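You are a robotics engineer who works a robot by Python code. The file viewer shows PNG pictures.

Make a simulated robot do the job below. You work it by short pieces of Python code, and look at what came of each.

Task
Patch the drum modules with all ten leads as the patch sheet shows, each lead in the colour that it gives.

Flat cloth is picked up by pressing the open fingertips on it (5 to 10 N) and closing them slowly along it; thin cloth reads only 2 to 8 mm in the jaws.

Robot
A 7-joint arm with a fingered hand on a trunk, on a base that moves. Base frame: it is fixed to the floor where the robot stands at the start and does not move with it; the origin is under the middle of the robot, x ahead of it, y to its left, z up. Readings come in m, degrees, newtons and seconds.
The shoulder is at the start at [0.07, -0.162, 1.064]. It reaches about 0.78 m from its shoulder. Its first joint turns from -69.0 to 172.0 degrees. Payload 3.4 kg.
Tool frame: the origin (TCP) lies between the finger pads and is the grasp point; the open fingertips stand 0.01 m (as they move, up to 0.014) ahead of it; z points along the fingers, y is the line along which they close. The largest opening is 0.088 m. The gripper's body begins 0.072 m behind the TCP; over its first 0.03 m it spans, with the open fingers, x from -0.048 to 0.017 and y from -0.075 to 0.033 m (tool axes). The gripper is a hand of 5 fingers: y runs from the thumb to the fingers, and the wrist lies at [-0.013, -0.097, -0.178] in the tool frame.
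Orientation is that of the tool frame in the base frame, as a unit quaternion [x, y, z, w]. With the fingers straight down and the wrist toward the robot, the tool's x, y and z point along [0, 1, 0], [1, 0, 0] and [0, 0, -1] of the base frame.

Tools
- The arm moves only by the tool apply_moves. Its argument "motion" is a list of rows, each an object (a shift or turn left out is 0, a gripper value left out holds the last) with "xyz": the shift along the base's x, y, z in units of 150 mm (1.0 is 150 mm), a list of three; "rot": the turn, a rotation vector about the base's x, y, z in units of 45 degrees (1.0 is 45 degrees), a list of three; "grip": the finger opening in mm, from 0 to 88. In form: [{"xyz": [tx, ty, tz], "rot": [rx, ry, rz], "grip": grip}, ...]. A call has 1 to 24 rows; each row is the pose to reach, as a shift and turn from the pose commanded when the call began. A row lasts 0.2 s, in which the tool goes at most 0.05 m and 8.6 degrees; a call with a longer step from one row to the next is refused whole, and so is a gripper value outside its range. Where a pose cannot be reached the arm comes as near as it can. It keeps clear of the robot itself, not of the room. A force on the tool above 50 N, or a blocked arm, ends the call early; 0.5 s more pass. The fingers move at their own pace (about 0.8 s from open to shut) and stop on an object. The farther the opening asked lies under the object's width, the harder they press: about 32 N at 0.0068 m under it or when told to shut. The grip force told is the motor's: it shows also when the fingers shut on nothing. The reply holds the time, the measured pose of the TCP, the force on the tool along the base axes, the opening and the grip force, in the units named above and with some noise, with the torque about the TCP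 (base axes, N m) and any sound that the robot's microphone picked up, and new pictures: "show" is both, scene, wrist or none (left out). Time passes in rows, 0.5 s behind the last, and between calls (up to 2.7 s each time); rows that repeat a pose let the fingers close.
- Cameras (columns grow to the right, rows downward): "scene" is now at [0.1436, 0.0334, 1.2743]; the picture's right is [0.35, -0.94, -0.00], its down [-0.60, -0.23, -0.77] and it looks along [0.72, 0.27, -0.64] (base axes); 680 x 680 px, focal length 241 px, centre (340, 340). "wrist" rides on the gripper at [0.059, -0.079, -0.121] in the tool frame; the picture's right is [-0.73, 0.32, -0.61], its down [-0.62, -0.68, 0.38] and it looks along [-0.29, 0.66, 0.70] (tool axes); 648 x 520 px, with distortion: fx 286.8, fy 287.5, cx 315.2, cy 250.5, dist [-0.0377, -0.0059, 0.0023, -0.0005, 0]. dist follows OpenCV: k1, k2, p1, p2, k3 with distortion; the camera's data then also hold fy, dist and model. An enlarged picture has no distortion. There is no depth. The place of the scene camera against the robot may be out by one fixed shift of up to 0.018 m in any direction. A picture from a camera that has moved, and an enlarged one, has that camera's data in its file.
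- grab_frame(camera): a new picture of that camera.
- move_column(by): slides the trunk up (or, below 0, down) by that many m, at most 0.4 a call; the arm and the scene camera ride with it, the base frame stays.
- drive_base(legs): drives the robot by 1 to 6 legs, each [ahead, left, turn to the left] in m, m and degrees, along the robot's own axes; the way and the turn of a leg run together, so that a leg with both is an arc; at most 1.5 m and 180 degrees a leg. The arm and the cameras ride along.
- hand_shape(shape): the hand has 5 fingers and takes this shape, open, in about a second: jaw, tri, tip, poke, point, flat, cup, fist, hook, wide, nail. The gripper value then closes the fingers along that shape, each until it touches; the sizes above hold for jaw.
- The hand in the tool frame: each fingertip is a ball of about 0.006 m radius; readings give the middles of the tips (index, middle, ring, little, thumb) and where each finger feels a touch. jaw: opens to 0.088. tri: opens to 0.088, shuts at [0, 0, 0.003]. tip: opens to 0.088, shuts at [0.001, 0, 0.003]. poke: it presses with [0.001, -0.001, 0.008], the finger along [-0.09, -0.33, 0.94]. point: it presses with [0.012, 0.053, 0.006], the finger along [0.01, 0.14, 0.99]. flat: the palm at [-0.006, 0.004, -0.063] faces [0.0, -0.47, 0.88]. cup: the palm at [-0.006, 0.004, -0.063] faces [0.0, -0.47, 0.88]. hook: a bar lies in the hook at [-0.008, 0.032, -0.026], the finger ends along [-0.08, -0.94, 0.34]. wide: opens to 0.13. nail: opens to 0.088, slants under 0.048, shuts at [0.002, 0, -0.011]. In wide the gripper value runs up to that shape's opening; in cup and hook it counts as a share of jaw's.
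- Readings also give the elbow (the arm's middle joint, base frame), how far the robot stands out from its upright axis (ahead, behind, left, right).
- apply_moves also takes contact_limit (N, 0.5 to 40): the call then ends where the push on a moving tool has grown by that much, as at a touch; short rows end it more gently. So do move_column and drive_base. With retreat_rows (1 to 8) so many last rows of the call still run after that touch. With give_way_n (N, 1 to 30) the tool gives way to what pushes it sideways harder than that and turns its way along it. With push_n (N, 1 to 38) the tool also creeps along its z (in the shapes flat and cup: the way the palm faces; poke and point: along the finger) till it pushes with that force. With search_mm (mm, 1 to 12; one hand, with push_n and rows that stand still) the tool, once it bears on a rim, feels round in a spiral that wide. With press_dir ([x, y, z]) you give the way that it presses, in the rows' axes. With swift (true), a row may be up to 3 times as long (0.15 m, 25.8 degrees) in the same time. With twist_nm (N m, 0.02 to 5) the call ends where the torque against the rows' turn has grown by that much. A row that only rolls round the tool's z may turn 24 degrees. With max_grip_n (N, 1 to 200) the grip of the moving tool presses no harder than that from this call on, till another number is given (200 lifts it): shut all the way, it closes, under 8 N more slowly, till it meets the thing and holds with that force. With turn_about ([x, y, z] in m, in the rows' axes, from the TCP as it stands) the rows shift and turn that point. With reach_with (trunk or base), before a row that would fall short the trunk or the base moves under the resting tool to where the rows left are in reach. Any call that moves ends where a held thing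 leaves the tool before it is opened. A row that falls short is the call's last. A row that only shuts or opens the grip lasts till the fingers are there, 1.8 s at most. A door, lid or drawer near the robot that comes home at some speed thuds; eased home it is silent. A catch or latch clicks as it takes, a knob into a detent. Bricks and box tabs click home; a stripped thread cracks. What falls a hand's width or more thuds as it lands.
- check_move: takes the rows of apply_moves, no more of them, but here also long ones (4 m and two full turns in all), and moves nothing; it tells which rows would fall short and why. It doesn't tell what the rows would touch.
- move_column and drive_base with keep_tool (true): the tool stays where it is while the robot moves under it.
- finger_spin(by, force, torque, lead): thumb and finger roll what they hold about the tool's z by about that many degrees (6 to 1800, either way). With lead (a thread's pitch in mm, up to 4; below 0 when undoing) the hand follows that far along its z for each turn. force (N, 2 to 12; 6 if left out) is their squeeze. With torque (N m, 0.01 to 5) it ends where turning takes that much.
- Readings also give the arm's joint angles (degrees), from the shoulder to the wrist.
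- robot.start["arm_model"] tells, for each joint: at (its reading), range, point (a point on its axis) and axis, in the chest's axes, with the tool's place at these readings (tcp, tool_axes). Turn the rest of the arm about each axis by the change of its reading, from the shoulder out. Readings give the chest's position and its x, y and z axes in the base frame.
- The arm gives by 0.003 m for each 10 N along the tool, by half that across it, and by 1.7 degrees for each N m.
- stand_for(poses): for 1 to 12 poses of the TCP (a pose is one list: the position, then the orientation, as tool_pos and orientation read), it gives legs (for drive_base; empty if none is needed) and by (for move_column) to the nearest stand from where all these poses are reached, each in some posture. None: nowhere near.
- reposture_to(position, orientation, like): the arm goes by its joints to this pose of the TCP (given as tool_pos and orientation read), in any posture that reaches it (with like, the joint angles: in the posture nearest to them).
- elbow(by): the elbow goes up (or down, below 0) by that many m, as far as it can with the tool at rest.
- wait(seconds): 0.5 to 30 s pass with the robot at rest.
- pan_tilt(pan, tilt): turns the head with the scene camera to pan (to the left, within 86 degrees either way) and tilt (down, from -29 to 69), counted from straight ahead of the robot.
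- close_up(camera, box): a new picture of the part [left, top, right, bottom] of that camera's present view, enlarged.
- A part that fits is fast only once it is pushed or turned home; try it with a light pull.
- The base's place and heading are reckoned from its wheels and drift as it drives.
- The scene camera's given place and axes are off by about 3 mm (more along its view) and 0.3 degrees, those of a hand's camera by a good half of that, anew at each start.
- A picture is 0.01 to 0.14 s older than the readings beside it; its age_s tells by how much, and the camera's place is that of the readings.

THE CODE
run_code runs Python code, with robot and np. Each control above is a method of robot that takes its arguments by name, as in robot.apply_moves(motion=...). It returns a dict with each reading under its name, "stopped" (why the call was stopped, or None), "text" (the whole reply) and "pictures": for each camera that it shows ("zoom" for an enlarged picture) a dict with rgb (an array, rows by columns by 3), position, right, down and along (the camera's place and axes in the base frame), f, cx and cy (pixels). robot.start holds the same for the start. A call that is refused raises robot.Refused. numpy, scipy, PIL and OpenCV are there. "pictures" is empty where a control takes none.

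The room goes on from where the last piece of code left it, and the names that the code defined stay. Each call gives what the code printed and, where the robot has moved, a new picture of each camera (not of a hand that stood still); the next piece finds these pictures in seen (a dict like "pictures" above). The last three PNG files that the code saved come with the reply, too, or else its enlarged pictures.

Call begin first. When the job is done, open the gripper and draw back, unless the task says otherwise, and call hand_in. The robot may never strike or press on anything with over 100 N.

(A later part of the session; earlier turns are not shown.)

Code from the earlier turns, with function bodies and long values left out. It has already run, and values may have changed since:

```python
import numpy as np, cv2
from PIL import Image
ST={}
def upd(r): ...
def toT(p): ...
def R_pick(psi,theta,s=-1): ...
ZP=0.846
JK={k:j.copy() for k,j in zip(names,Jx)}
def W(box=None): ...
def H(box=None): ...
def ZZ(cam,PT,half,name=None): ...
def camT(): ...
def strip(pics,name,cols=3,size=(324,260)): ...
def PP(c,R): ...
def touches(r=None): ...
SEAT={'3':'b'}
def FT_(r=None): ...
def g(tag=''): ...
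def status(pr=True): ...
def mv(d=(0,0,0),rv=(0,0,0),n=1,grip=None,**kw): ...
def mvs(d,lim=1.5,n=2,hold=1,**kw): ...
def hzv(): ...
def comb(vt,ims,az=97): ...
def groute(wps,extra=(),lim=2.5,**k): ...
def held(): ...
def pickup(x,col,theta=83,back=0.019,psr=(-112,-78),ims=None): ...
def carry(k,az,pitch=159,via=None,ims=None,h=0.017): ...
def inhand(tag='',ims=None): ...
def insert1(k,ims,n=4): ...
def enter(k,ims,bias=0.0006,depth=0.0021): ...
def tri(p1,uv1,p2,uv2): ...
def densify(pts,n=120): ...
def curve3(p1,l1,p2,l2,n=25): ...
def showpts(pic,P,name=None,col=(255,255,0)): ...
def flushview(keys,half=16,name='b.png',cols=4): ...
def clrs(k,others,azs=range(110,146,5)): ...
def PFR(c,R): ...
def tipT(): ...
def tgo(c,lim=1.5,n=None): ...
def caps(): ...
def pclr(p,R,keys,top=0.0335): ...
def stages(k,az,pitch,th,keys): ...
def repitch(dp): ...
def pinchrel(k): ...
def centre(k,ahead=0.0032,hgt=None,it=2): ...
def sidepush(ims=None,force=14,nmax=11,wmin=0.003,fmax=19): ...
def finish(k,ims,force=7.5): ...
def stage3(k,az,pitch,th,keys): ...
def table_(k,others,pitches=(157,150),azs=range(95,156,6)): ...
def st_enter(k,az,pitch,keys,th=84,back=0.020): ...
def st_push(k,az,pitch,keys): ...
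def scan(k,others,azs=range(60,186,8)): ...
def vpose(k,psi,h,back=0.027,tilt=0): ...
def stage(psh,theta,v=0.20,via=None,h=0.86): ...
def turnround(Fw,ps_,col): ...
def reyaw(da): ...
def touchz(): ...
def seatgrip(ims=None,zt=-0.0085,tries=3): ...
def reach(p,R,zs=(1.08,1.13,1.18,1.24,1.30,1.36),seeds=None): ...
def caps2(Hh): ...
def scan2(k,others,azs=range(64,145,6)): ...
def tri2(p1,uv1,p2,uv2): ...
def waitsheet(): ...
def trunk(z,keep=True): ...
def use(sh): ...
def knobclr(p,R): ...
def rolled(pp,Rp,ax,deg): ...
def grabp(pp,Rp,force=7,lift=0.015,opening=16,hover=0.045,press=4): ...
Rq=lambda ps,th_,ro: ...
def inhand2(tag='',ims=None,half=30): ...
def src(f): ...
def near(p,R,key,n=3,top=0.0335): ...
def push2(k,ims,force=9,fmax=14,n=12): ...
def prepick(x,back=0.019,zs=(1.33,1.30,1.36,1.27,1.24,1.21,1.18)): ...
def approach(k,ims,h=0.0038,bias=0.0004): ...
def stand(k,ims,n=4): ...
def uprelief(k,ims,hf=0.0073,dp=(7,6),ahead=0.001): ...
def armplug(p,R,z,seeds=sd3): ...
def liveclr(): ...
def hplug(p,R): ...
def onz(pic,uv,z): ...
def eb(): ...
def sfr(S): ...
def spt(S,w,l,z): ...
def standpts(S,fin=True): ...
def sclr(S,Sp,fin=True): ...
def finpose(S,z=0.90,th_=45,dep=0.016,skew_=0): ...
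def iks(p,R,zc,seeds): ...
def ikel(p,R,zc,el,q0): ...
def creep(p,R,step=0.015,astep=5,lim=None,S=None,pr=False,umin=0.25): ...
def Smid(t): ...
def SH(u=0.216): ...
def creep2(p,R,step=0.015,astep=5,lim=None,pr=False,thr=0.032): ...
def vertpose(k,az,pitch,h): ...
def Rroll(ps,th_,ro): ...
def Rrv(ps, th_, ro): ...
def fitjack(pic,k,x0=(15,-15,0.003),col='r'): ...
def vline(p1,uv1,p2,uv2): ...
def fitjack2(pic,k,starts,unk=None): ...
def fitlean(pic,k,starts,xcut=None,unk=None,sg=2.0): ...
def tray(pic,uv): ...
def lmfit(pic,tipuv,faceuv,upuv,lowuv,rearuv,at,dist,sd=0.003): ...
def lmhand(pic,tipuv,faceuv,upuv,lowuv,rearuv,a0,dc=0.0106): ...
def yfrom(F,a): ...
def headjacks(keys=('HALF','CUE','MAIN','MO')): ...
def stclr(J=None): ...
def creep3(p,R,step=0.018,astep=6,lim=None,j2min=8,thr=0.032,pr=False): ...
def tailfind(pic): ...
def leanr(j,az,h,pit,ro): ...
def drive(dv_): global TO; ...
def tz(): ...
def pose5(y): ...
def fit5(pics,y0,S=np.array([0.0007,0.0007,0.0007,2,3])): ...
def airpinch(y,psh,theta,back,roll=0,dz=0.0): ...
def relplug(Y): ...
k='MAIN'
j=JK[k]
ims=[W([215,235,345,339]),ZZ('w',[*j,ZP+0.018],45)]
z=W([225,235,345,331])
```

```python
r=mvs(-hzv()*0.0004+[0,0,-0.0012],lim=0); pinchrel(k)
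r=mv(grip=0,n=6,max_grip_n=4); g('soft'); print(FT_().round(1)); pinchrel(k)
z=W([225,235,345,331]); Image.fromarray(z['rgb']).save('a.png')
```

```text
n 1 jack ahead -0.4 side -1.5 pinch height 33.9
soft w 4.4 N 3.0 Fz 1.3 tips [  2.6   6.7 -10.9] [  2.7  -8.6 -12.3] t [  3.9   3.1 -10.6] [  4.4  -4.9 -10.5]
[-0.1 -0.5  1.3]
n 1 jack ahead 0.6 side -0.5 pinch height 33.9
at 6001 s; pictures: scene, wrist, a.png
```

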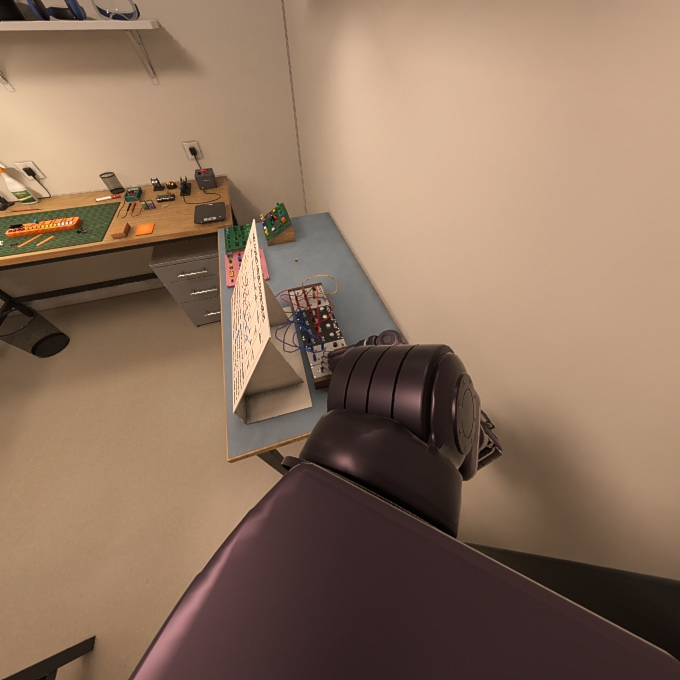

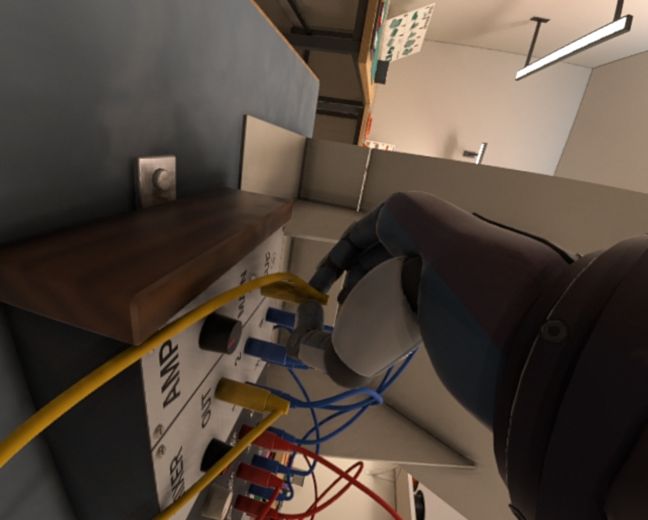

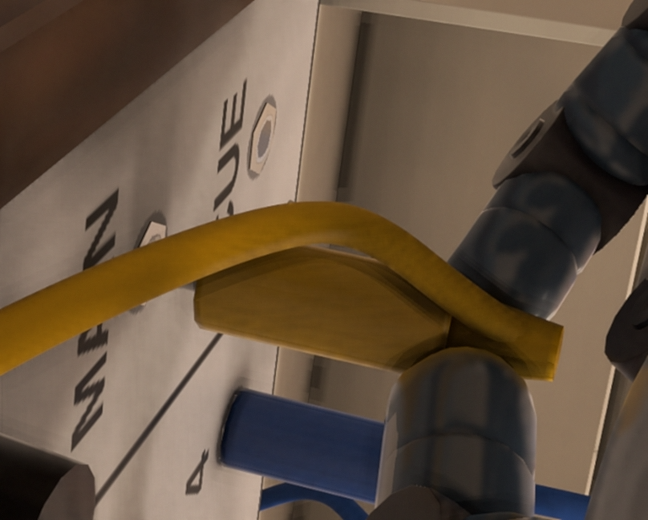

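```python
ims=[]; ST['col']='y'; s=push2('MAIN',ims,force=9,n=14); g('')
status(); print(touches())
```

```text
firm w 2.6 N 8.7 Fz 2.0 tips [  3.6   6.7 -11.6] [  1.8  -8.2 -11.2] t [  4.2   2.4 -10.9] [ 5.1 -4.9 -9.9]
0 [-0.   1.   3.9] 0.0032 [] | 1 [-0.3  0.8  5.9] 0.0035 [] | 2 [-0.6  1.   6.9] 0.0035 [] | 3 [0.8 1.3 8.8] 0.0036 [] | 4 [-0.3  1.1  8.4] 0.0039 [] | 5 [-0.5  1.8 11.1] 0.0027 [] | 6 [-0.4  1.2  8. ] 0.0023 ['heard: snap'] | 7 [-0.3  2.8  8.5] 0.0023 [] | 8 [-1.4  0.6 10.9] 0.0026 [] | snap True
unloaded [-0.6, 1.5, 1.2]
 w 0.8 N 9.3 Fz 1.2 tips [  3.2   5.8 -10.1] [  2.2  -7.8 -12.7] t [  3.    2.4 -11.1] [ 5.4 -3.4 -9.9]
TCP [0.311 0.162 0.869] zc 1.29 J [ -32.   16.   46.   96.   98.  -65. -147.] arm {} hand {}
touch: [[0.003, 0.0024, -0.0111], -, -, -, [0.0054, -0.0034, -0.0099]]
at 6009 s; pictures: scene, wrist, 12656_zoom.png
```

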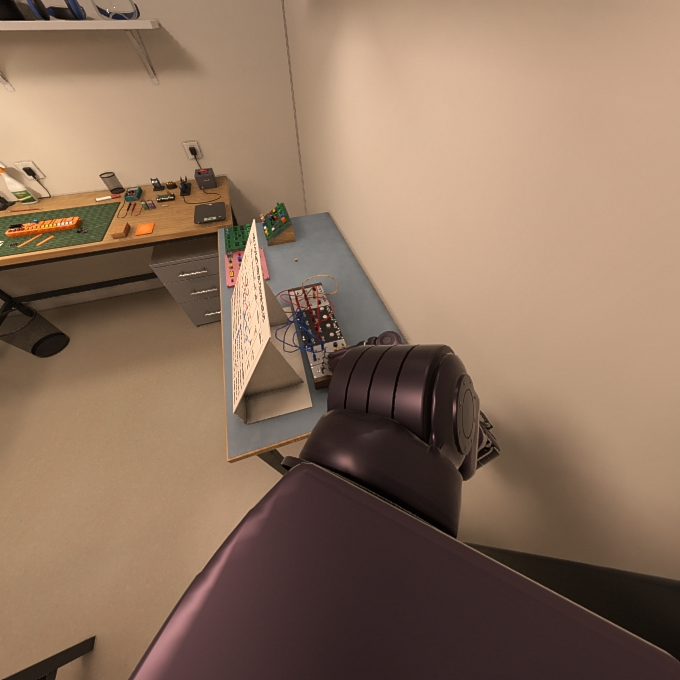

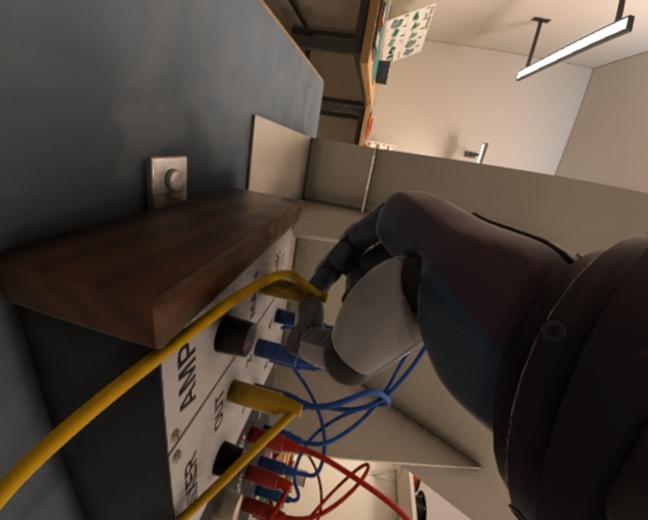

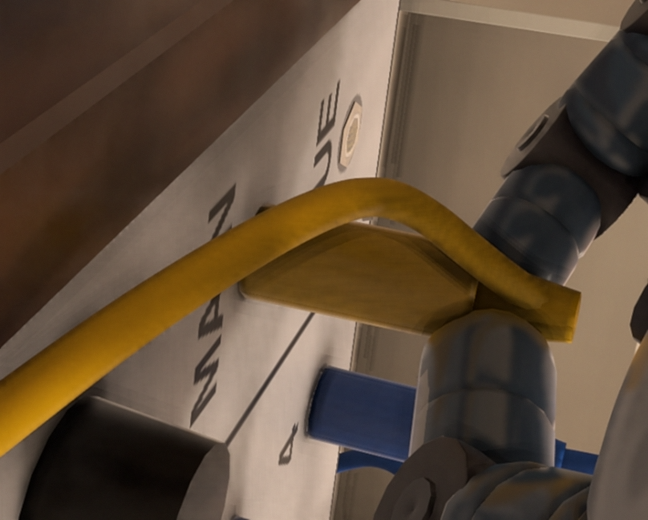

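```python
r=mv(grip=16,n=4); g('open'); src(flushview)
z1=ZZ('w',[*j,ZP+0.004],22,'a1.png')
for i in range(3):
    r=mv(list(-hzv()*0.003+np.array([0,0,0.007])),n=2,contact_limit=2.5); print(i,FT_().round(1),r['stopped'],touches())
    if r['stopped']: break
z2=ZZ('w',[*j,ZP+0.004],22,'a2.png'); status(); print(SEAT)
```

```text
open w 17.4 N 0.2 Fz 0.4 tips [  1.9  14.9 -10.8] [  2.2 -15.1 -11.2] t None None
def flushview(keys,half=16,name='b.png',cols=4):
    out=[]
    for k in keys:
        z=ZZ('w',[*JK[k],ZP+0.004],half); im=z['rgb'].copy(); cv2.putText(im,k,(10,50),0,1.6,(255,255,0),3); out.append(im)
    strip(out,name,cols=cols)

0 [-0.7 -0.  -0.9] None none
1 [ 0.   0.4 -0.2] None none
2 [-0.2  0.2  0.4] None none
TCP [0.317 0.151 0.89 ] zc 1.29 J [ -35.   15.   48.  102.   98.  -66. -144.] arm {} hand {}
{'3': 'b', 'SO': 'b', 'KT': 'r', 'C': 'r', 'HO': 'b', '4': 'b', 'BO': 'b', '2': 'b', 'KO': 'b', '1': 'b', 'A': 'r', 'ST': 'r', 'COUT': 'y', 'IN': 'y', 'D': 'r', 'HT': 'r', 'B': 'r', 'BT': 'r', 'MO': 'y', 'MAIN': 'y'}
at 6013 s; pictures: scene, wrist, a1.png, a2.png
```

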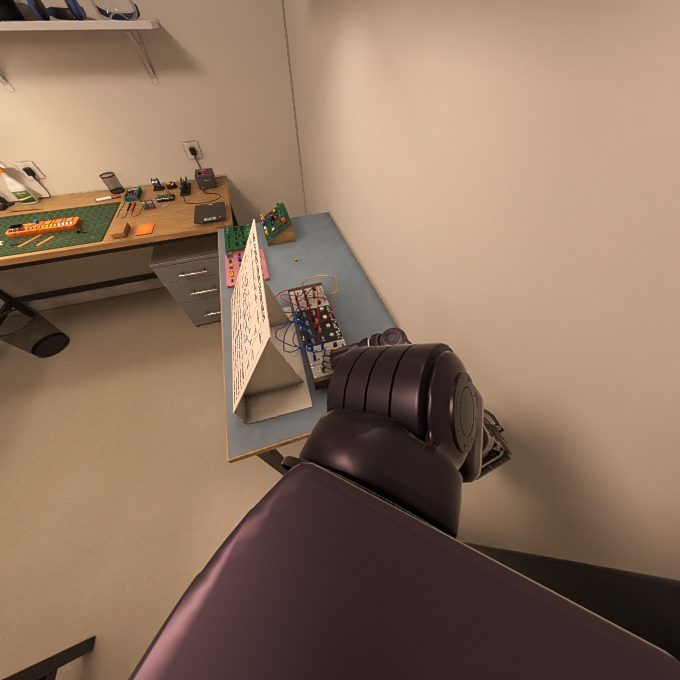

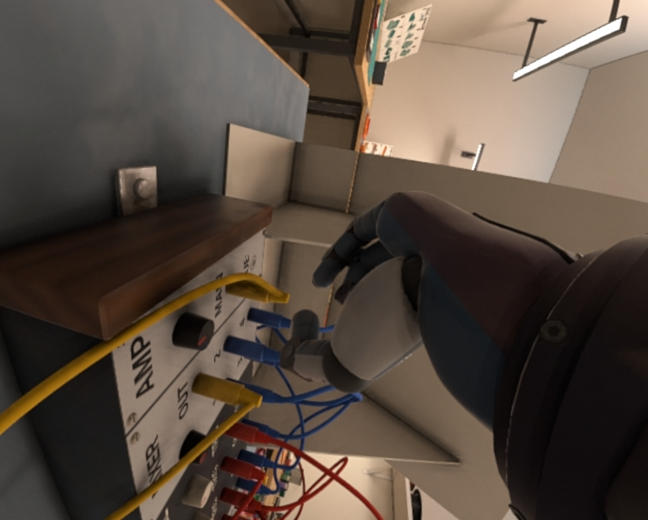

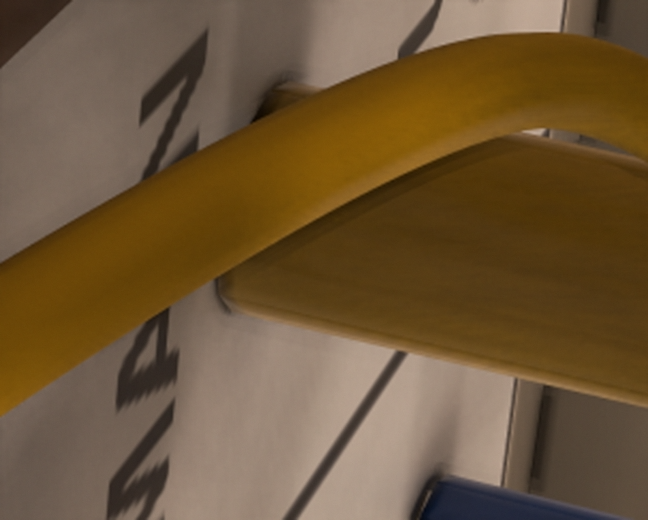

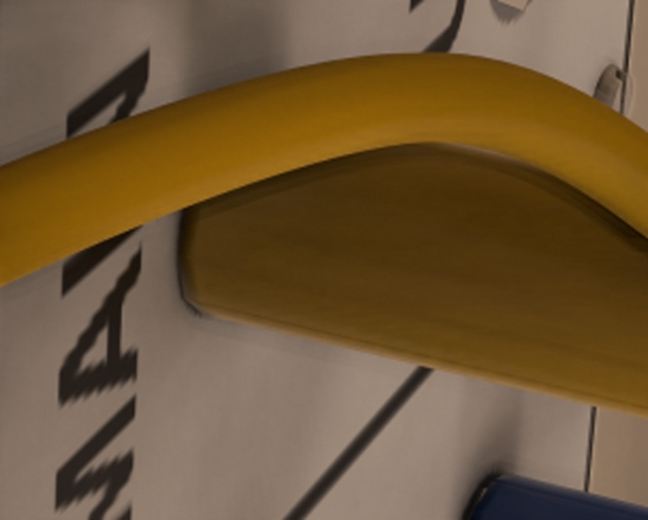

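```python
flushview(['MO','2','4','1','3','BT','BO','HT'],half=16,name='b.png')
print({k:np.round(v,3).tolist() for k,v in JK.items()})
```

```text
{'HALF': [0.281, 0.499], 'COUT': [0.315, 0.499], 'IN': [0.347, 0.459], 'A': [0.315, 0.459], 'C': [0.281, 0.459], 'B': [0.315, 0.425], 'D': [0.281, 0.425], 'KT': [0.316, 0.387], 'KO': [0.282, 0.387], 'ST': [0.316, 0.346], 'SO': [0.282, 0.346], 'HT': [0.316, 0.305], 'HO': [0.282, 0.305], 'BT': [0.317, 0.265], 'BO': [0.283, 0.264], '1': [0.317, 0.226], '3': [0.283, 0.226], '2': [0.317, 0.193], '4': [0.284, 0.192], 'MO': [0.349, 0.193], 'MAIN': [0.318, 0.153], 'CUE': [0.284, 0.153]}
at 6013 s; pictures: b.png
```

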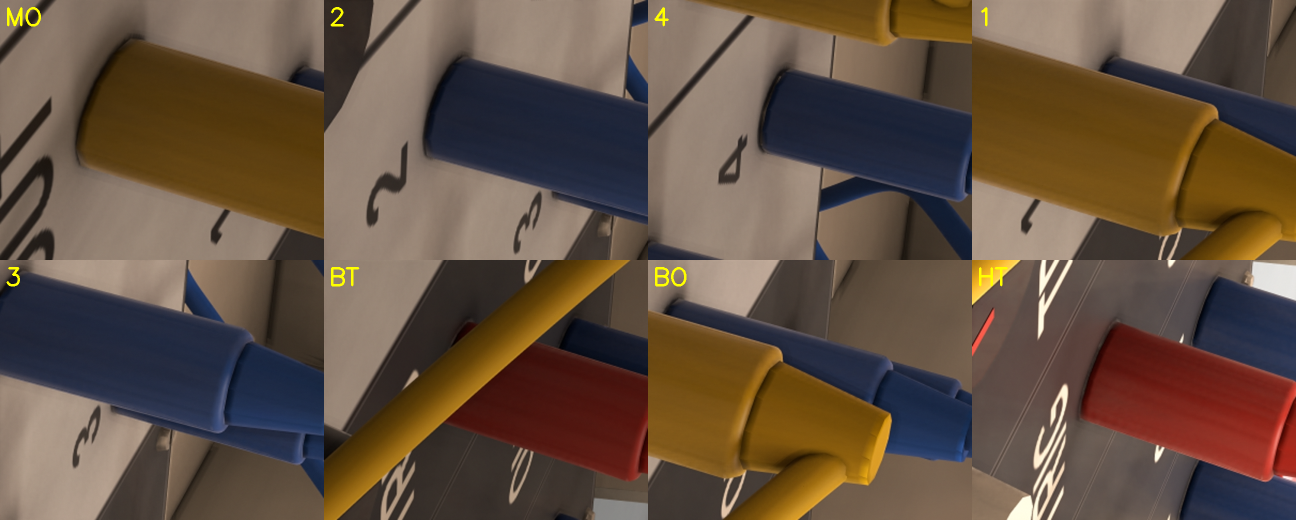

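```python
p0,R0=camT()
ok=creep3(p0+[0.012,-0.012,0.045],R0,thr=0.035,step=0.012,lim=2.5)
if ok: ok=creep3(*PP([0.40,0.155,0.945],R_pick(-60,143,1)),thr=0.04,step=0.015,lim=3)
status()
flushview(['1','3','BT','BO','HT','HO','ST','SO','KT','KO','B','D'],half=14,name='b.png')
```

```text
elbow [ 0.503 -0.192  1.057] [ -40.   16.   52.  110.  101.  -67. -138.] 1.289 None []
stand (0.212, 0.1)
[e-] [e-] [e-] elbow [ 0.517 -0.166  1.064] [ -39.   21.   61.   99.  103.  -78. -145.] 1.29 None []
stand (0.214, 0.157)
TCP [0.394 0.164 0.939] zc 1.29 J [ -39.   21.   61.   99.  103.  -78. -145.] arm {'wall': 0.025} hand {}
at 6025 s; pictures: scene, wrist, b.png
```

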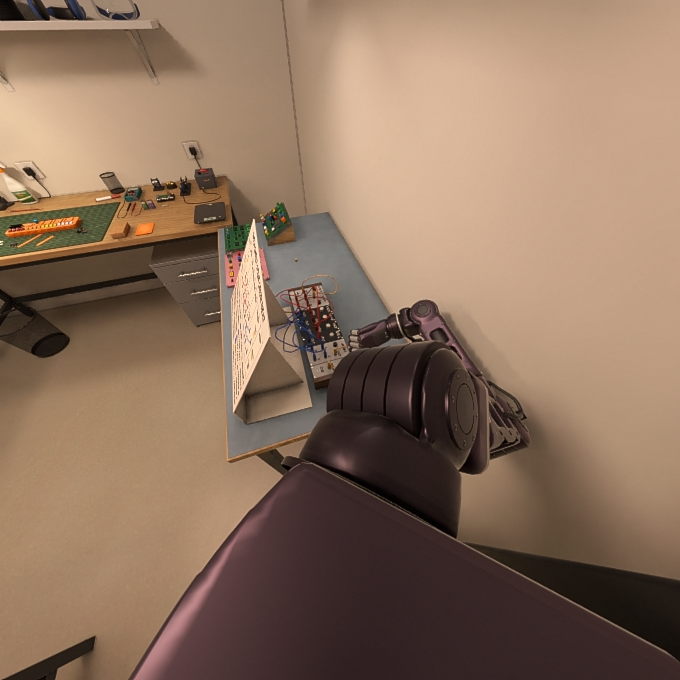

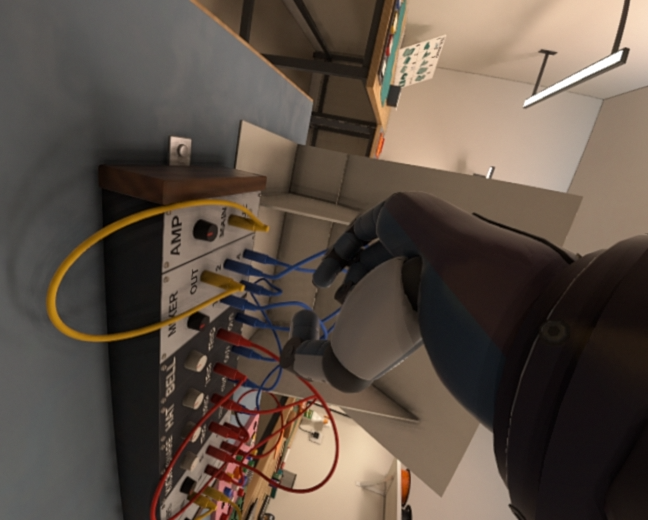

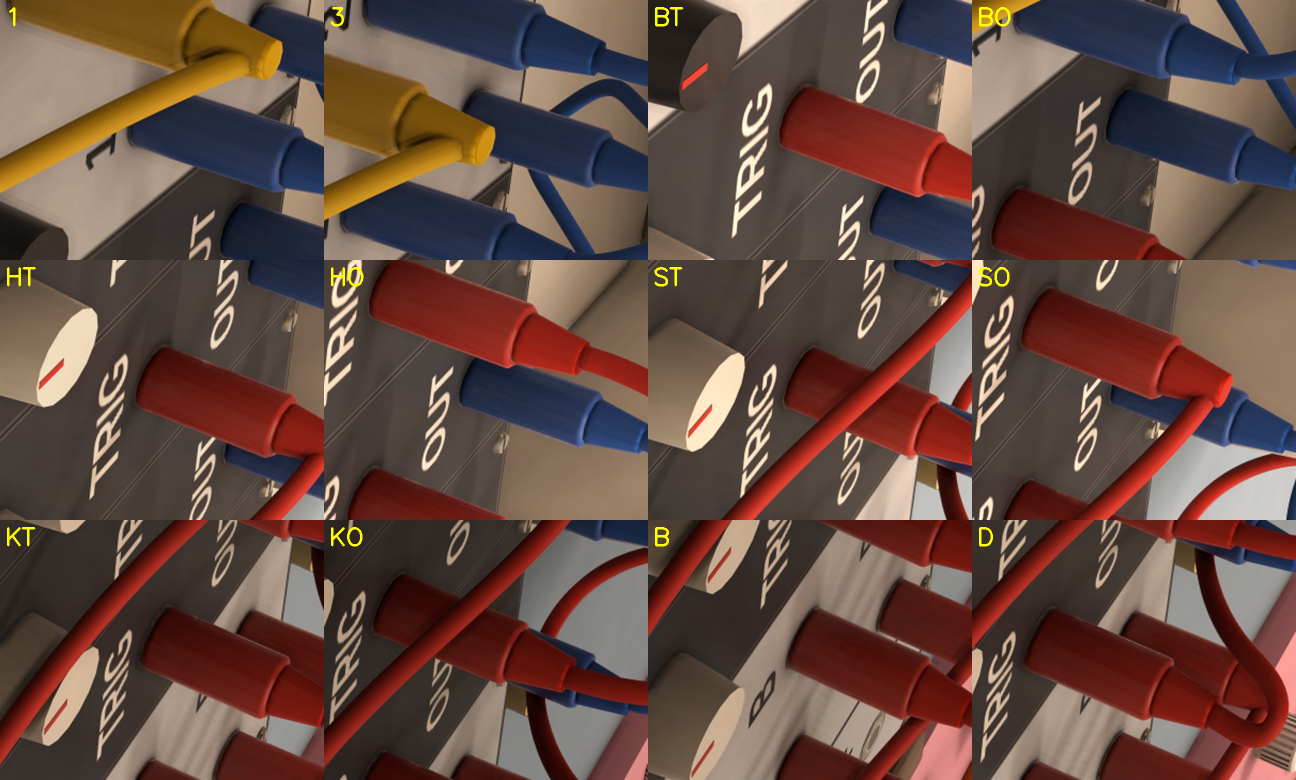

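```python
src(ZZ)
try: flushview(['A','C','IN','COUT'],half=14,name='b.png')
except Exception as e: print('fv',e)
z=ZZ('h',[0.31,0.40,ZP+0.02],38,'a1.png'); z=ZZ('h',[0.31,0.22,ZP+0.02],42,'a2.png')
```

```text
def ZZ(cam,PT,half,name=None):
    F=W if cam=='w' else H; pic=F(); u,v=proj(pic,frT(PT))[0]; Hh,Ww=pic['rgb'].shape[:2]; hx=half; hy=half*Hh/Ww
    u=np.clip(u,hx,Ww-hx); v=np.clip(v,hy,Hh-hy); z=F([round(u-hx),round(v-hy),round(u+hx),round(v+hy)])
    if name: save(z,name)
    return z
at 6025 s; pictures: b.png, a1.png, a2.png
```

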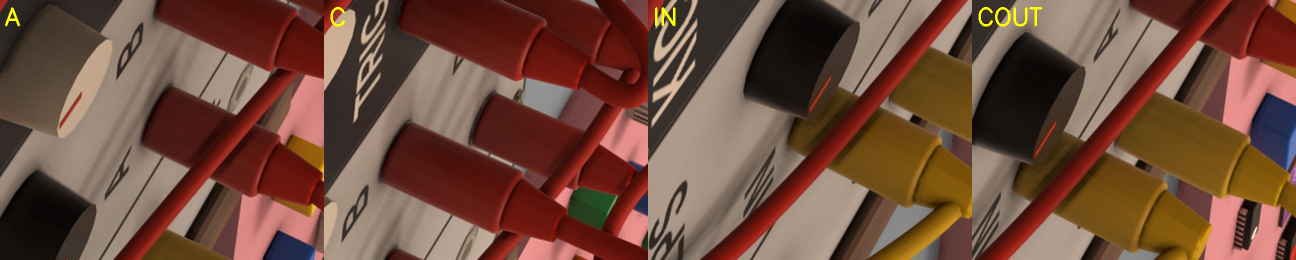

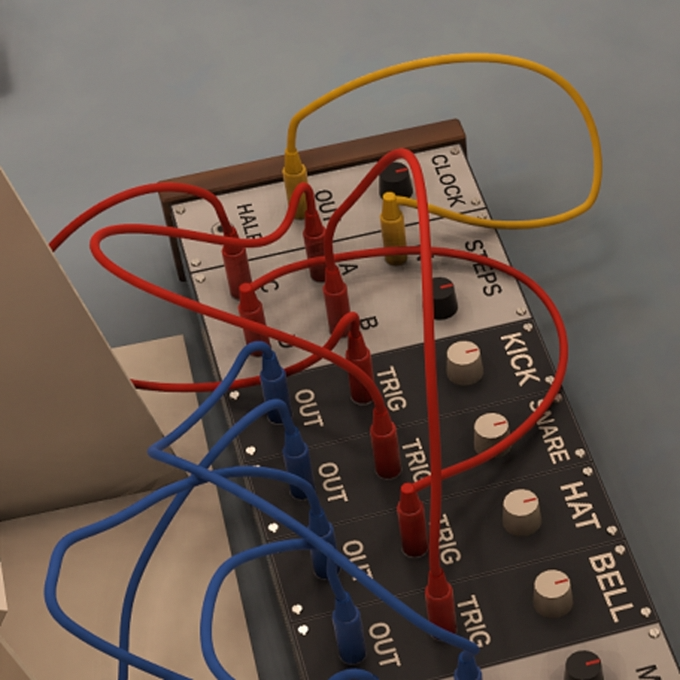

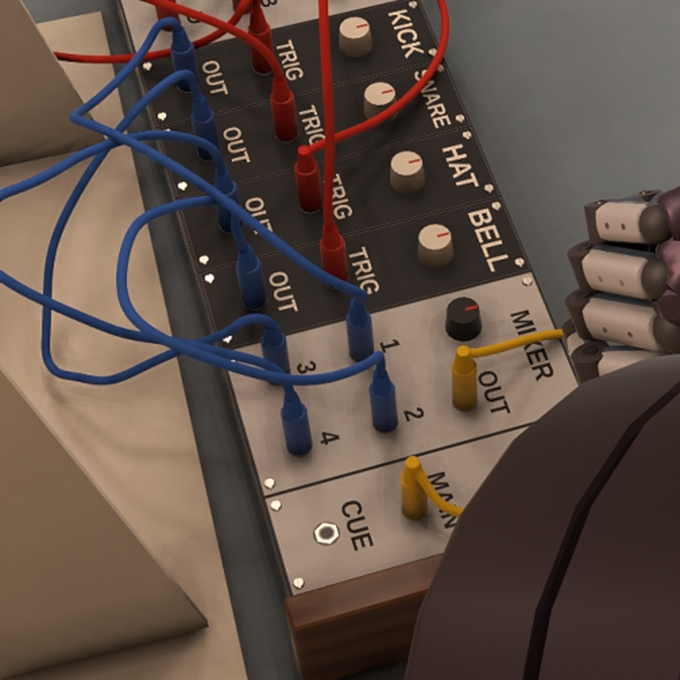

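```python
out=[]
for kk in ('C','B','KT','4'):
    z=ZZ('w',[*JK[kk],ZP+0.002],7); im=z['rgb'].copy(); cv2.putText(im,kk,(10,50),0,1.6,(255,255,0),3); out.append(im)
Image.fromarray(np.vstack([np.hstack(out[:2]),np.hstack(out[2:])])).save('b.png')
print(toT(z['position']))
```

```text
[0.5274 0.0889 0.9654]
at 6025 s; pictures: b.png
```

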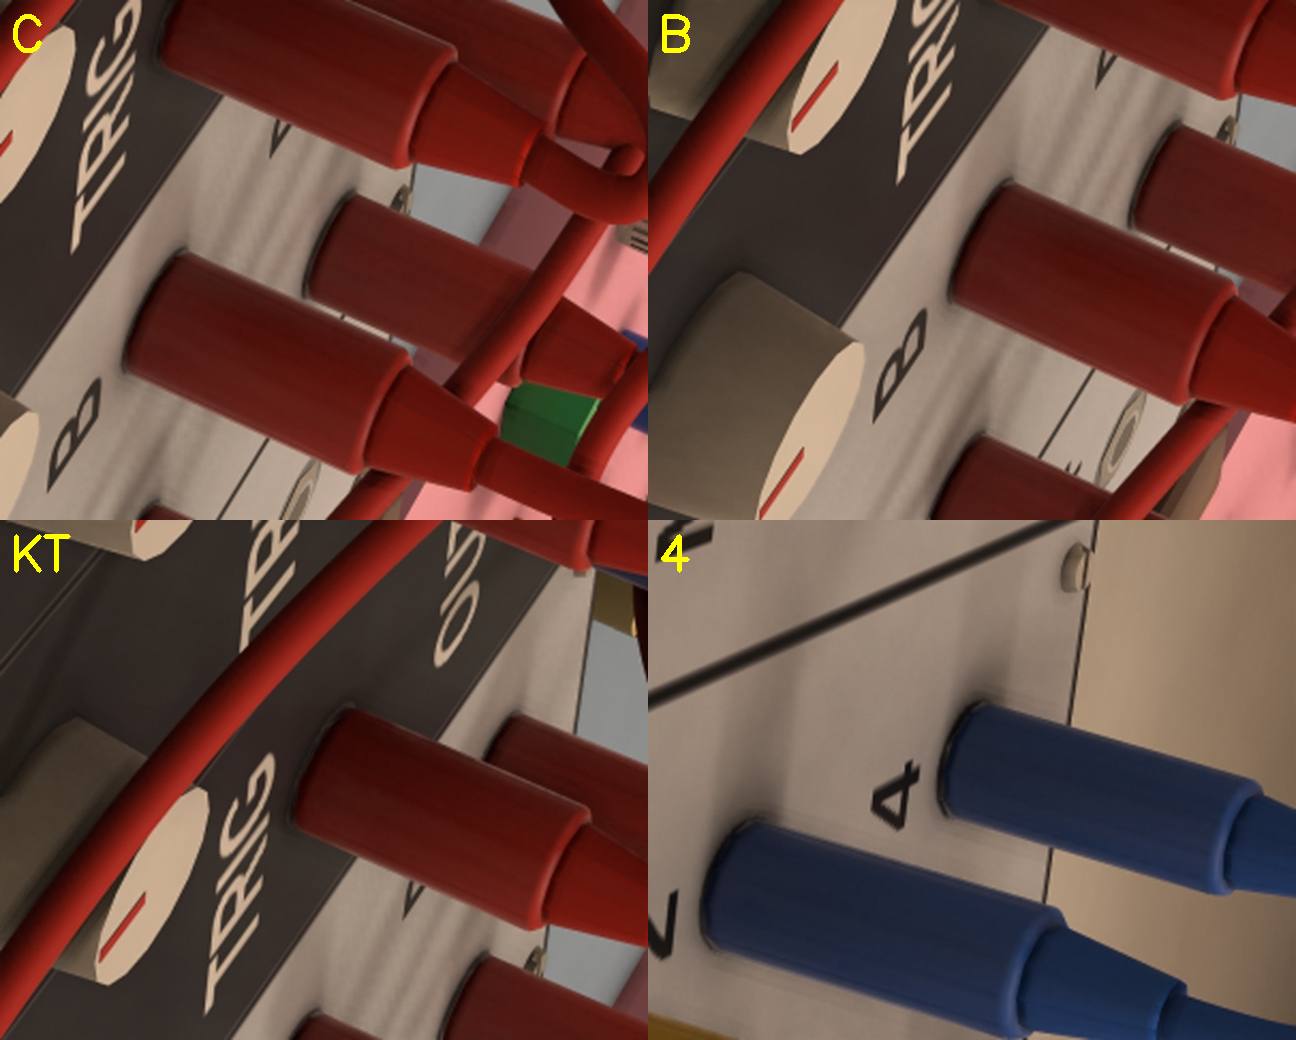

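```python
upd(robot.move_column(by=0.08,contact_limit=6)); eb()
p0,R0=camT()
ok=creep3(p0+[-0.01,-0.03,0.02],R0,thr=0.04,step=0.012,lim=3)
r=mv(grip=80,n=6); g('open'); print(stclr(),FT_().round(1)); status()
z=ZZ('h',[0.30,0.30,ZP+0.03],110,'a1.png')
```

```text
elbow [ 0.519 -0.166  1.143] [ -40.   21.   61.  100.  103.  -78. -145.] 1.367 None []
[e-] [e-] elbow [ 0.515 -0.194  1.145] [ -42.   16.   64.  109.  102.  -79. -141.] 1.369 None []
stand (0.255, 0.169)
open w 79.3 N 0.0 Fz -0.8 tips [ 0.3 46.4  3.3] [  0.4 -46.9   2. ] t None None
(0.255, 0.169) [ 0.9 -0.3 -0.8]
TCP [0.384 0.134 1.039] zc 1.37 J [ -42.   16.   64.  109.  102.  -79. -141.] arm {'wall': 0.029} hand {}
at 6037 s; pictures: scene, wrist, a1.png
```

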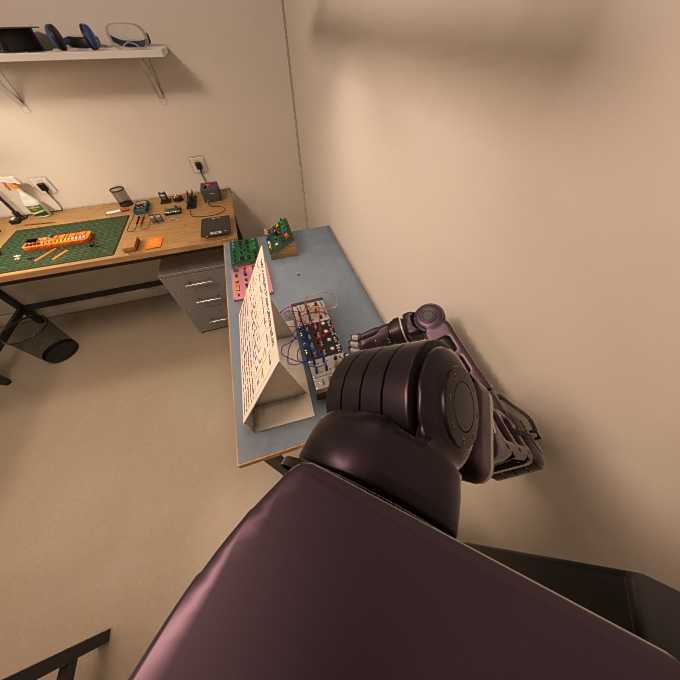

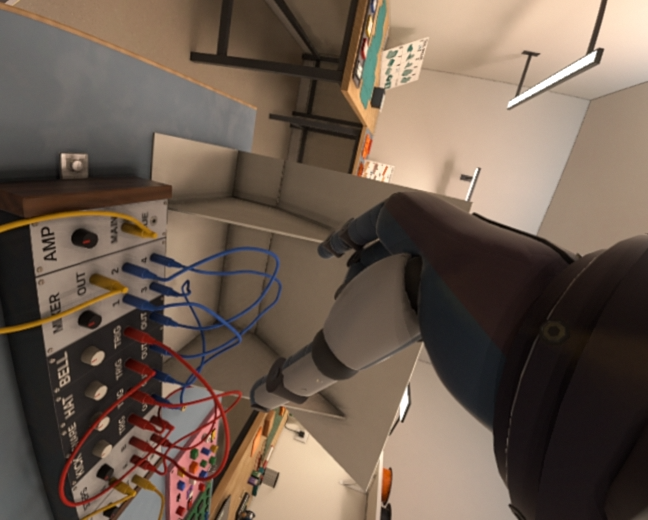

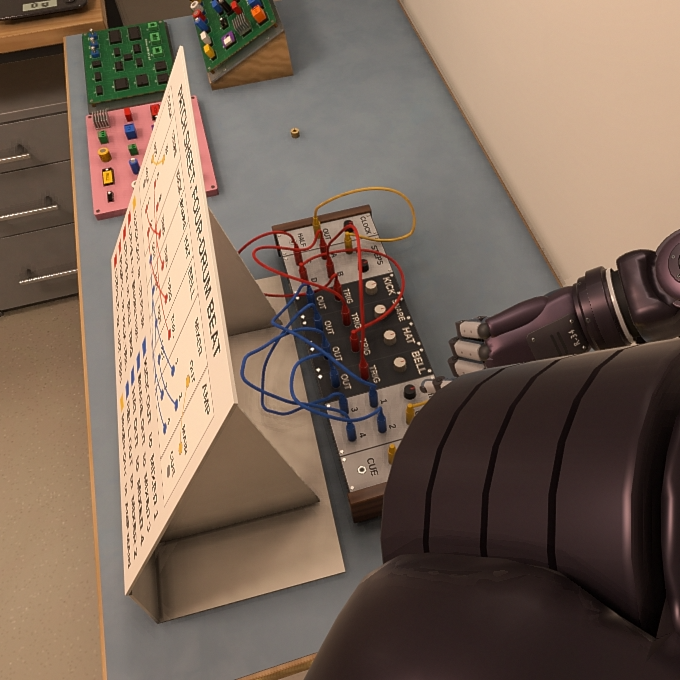

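```python
upd(robot.wait(seconds=5))
z=H([236,285,286,425]); im=z['rgb']; print(im.shape)
z=H([190,245,370,425]); im=z['rgb']; s=im.shape[1]/180
src_=np.float32([[(262.5-190)*s,(247-245)*s],[(279.5-190)*s,(362-245)*s],[(244.3-190)*s,(423.5-245)*s],[(240.3-190)*s,(312-245)*s]])
Hm=cv2.getPerspectiveTransform(src_,np.float32([[20,20],[1180,20],[1180,900],[20,900]]))
Image.fromarray(cv2.warpPerspective(im,Hm,(1200,920),flags=cv2.INTER_CUBIC)).save('a1.png')
z=ZZ('h',[0.30,0.32,ZP+0.03],58,'a2.png')
```

```text
(680, 680, 3)
at 6042 s; pictures: scene, wrist, a1.png, a2.png
```

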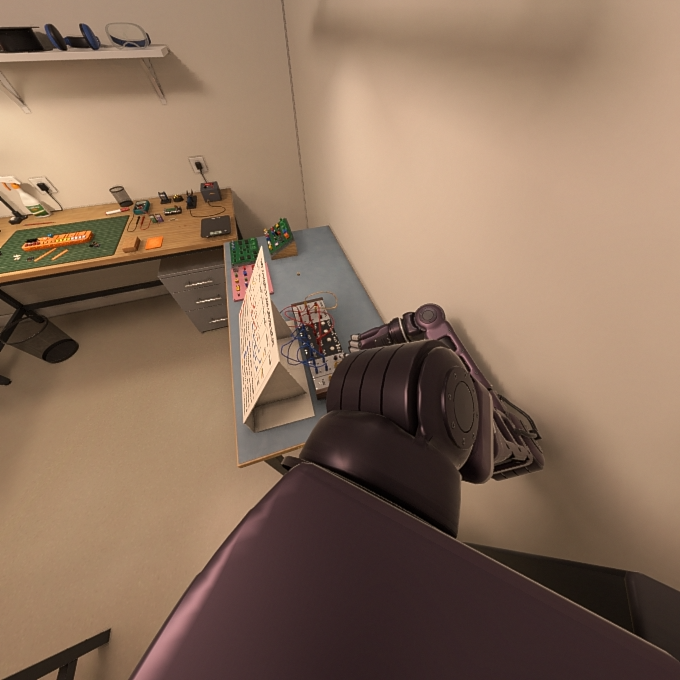

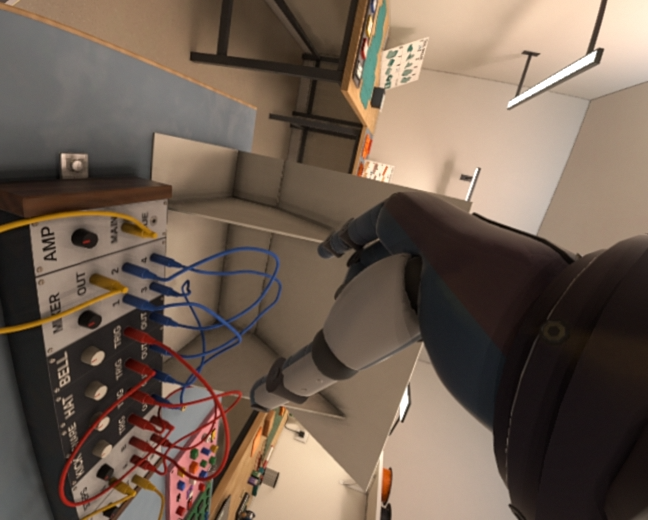

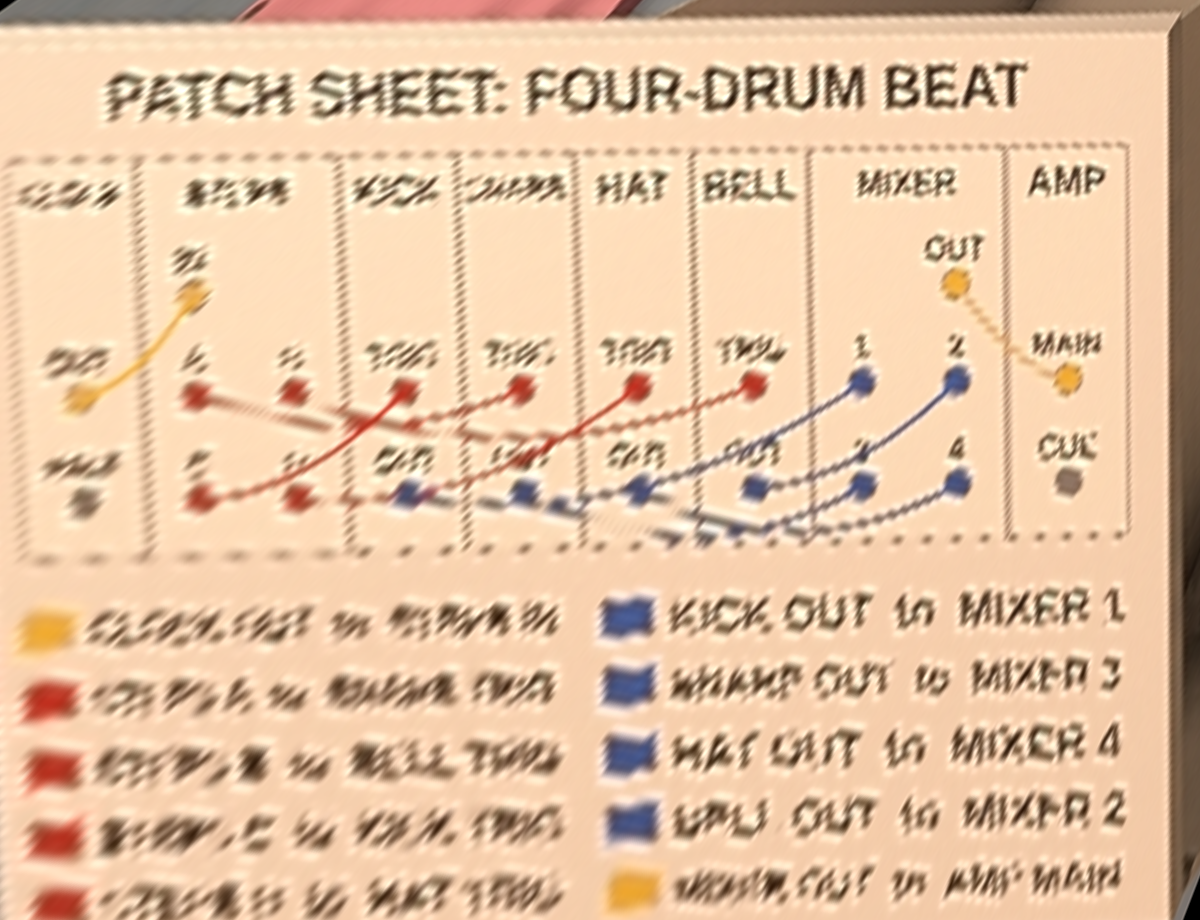

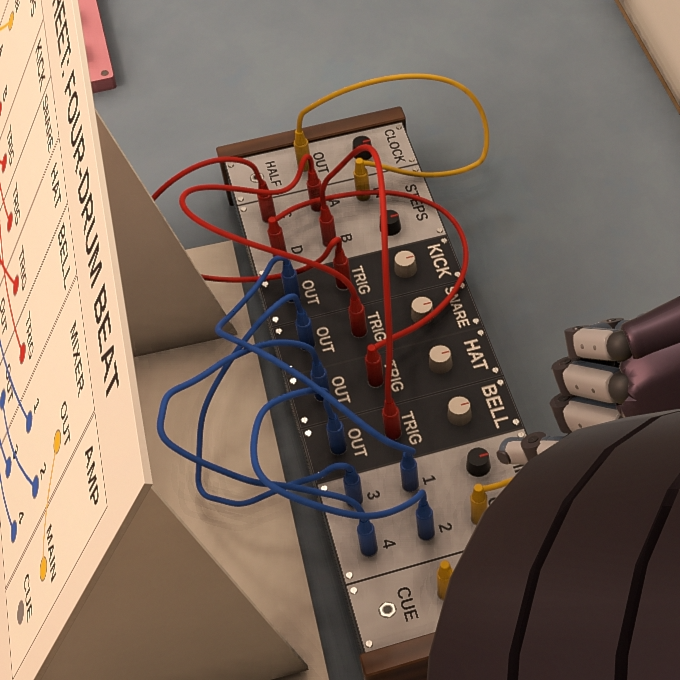

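Request:
hand_in()

```text
Handed in.
```

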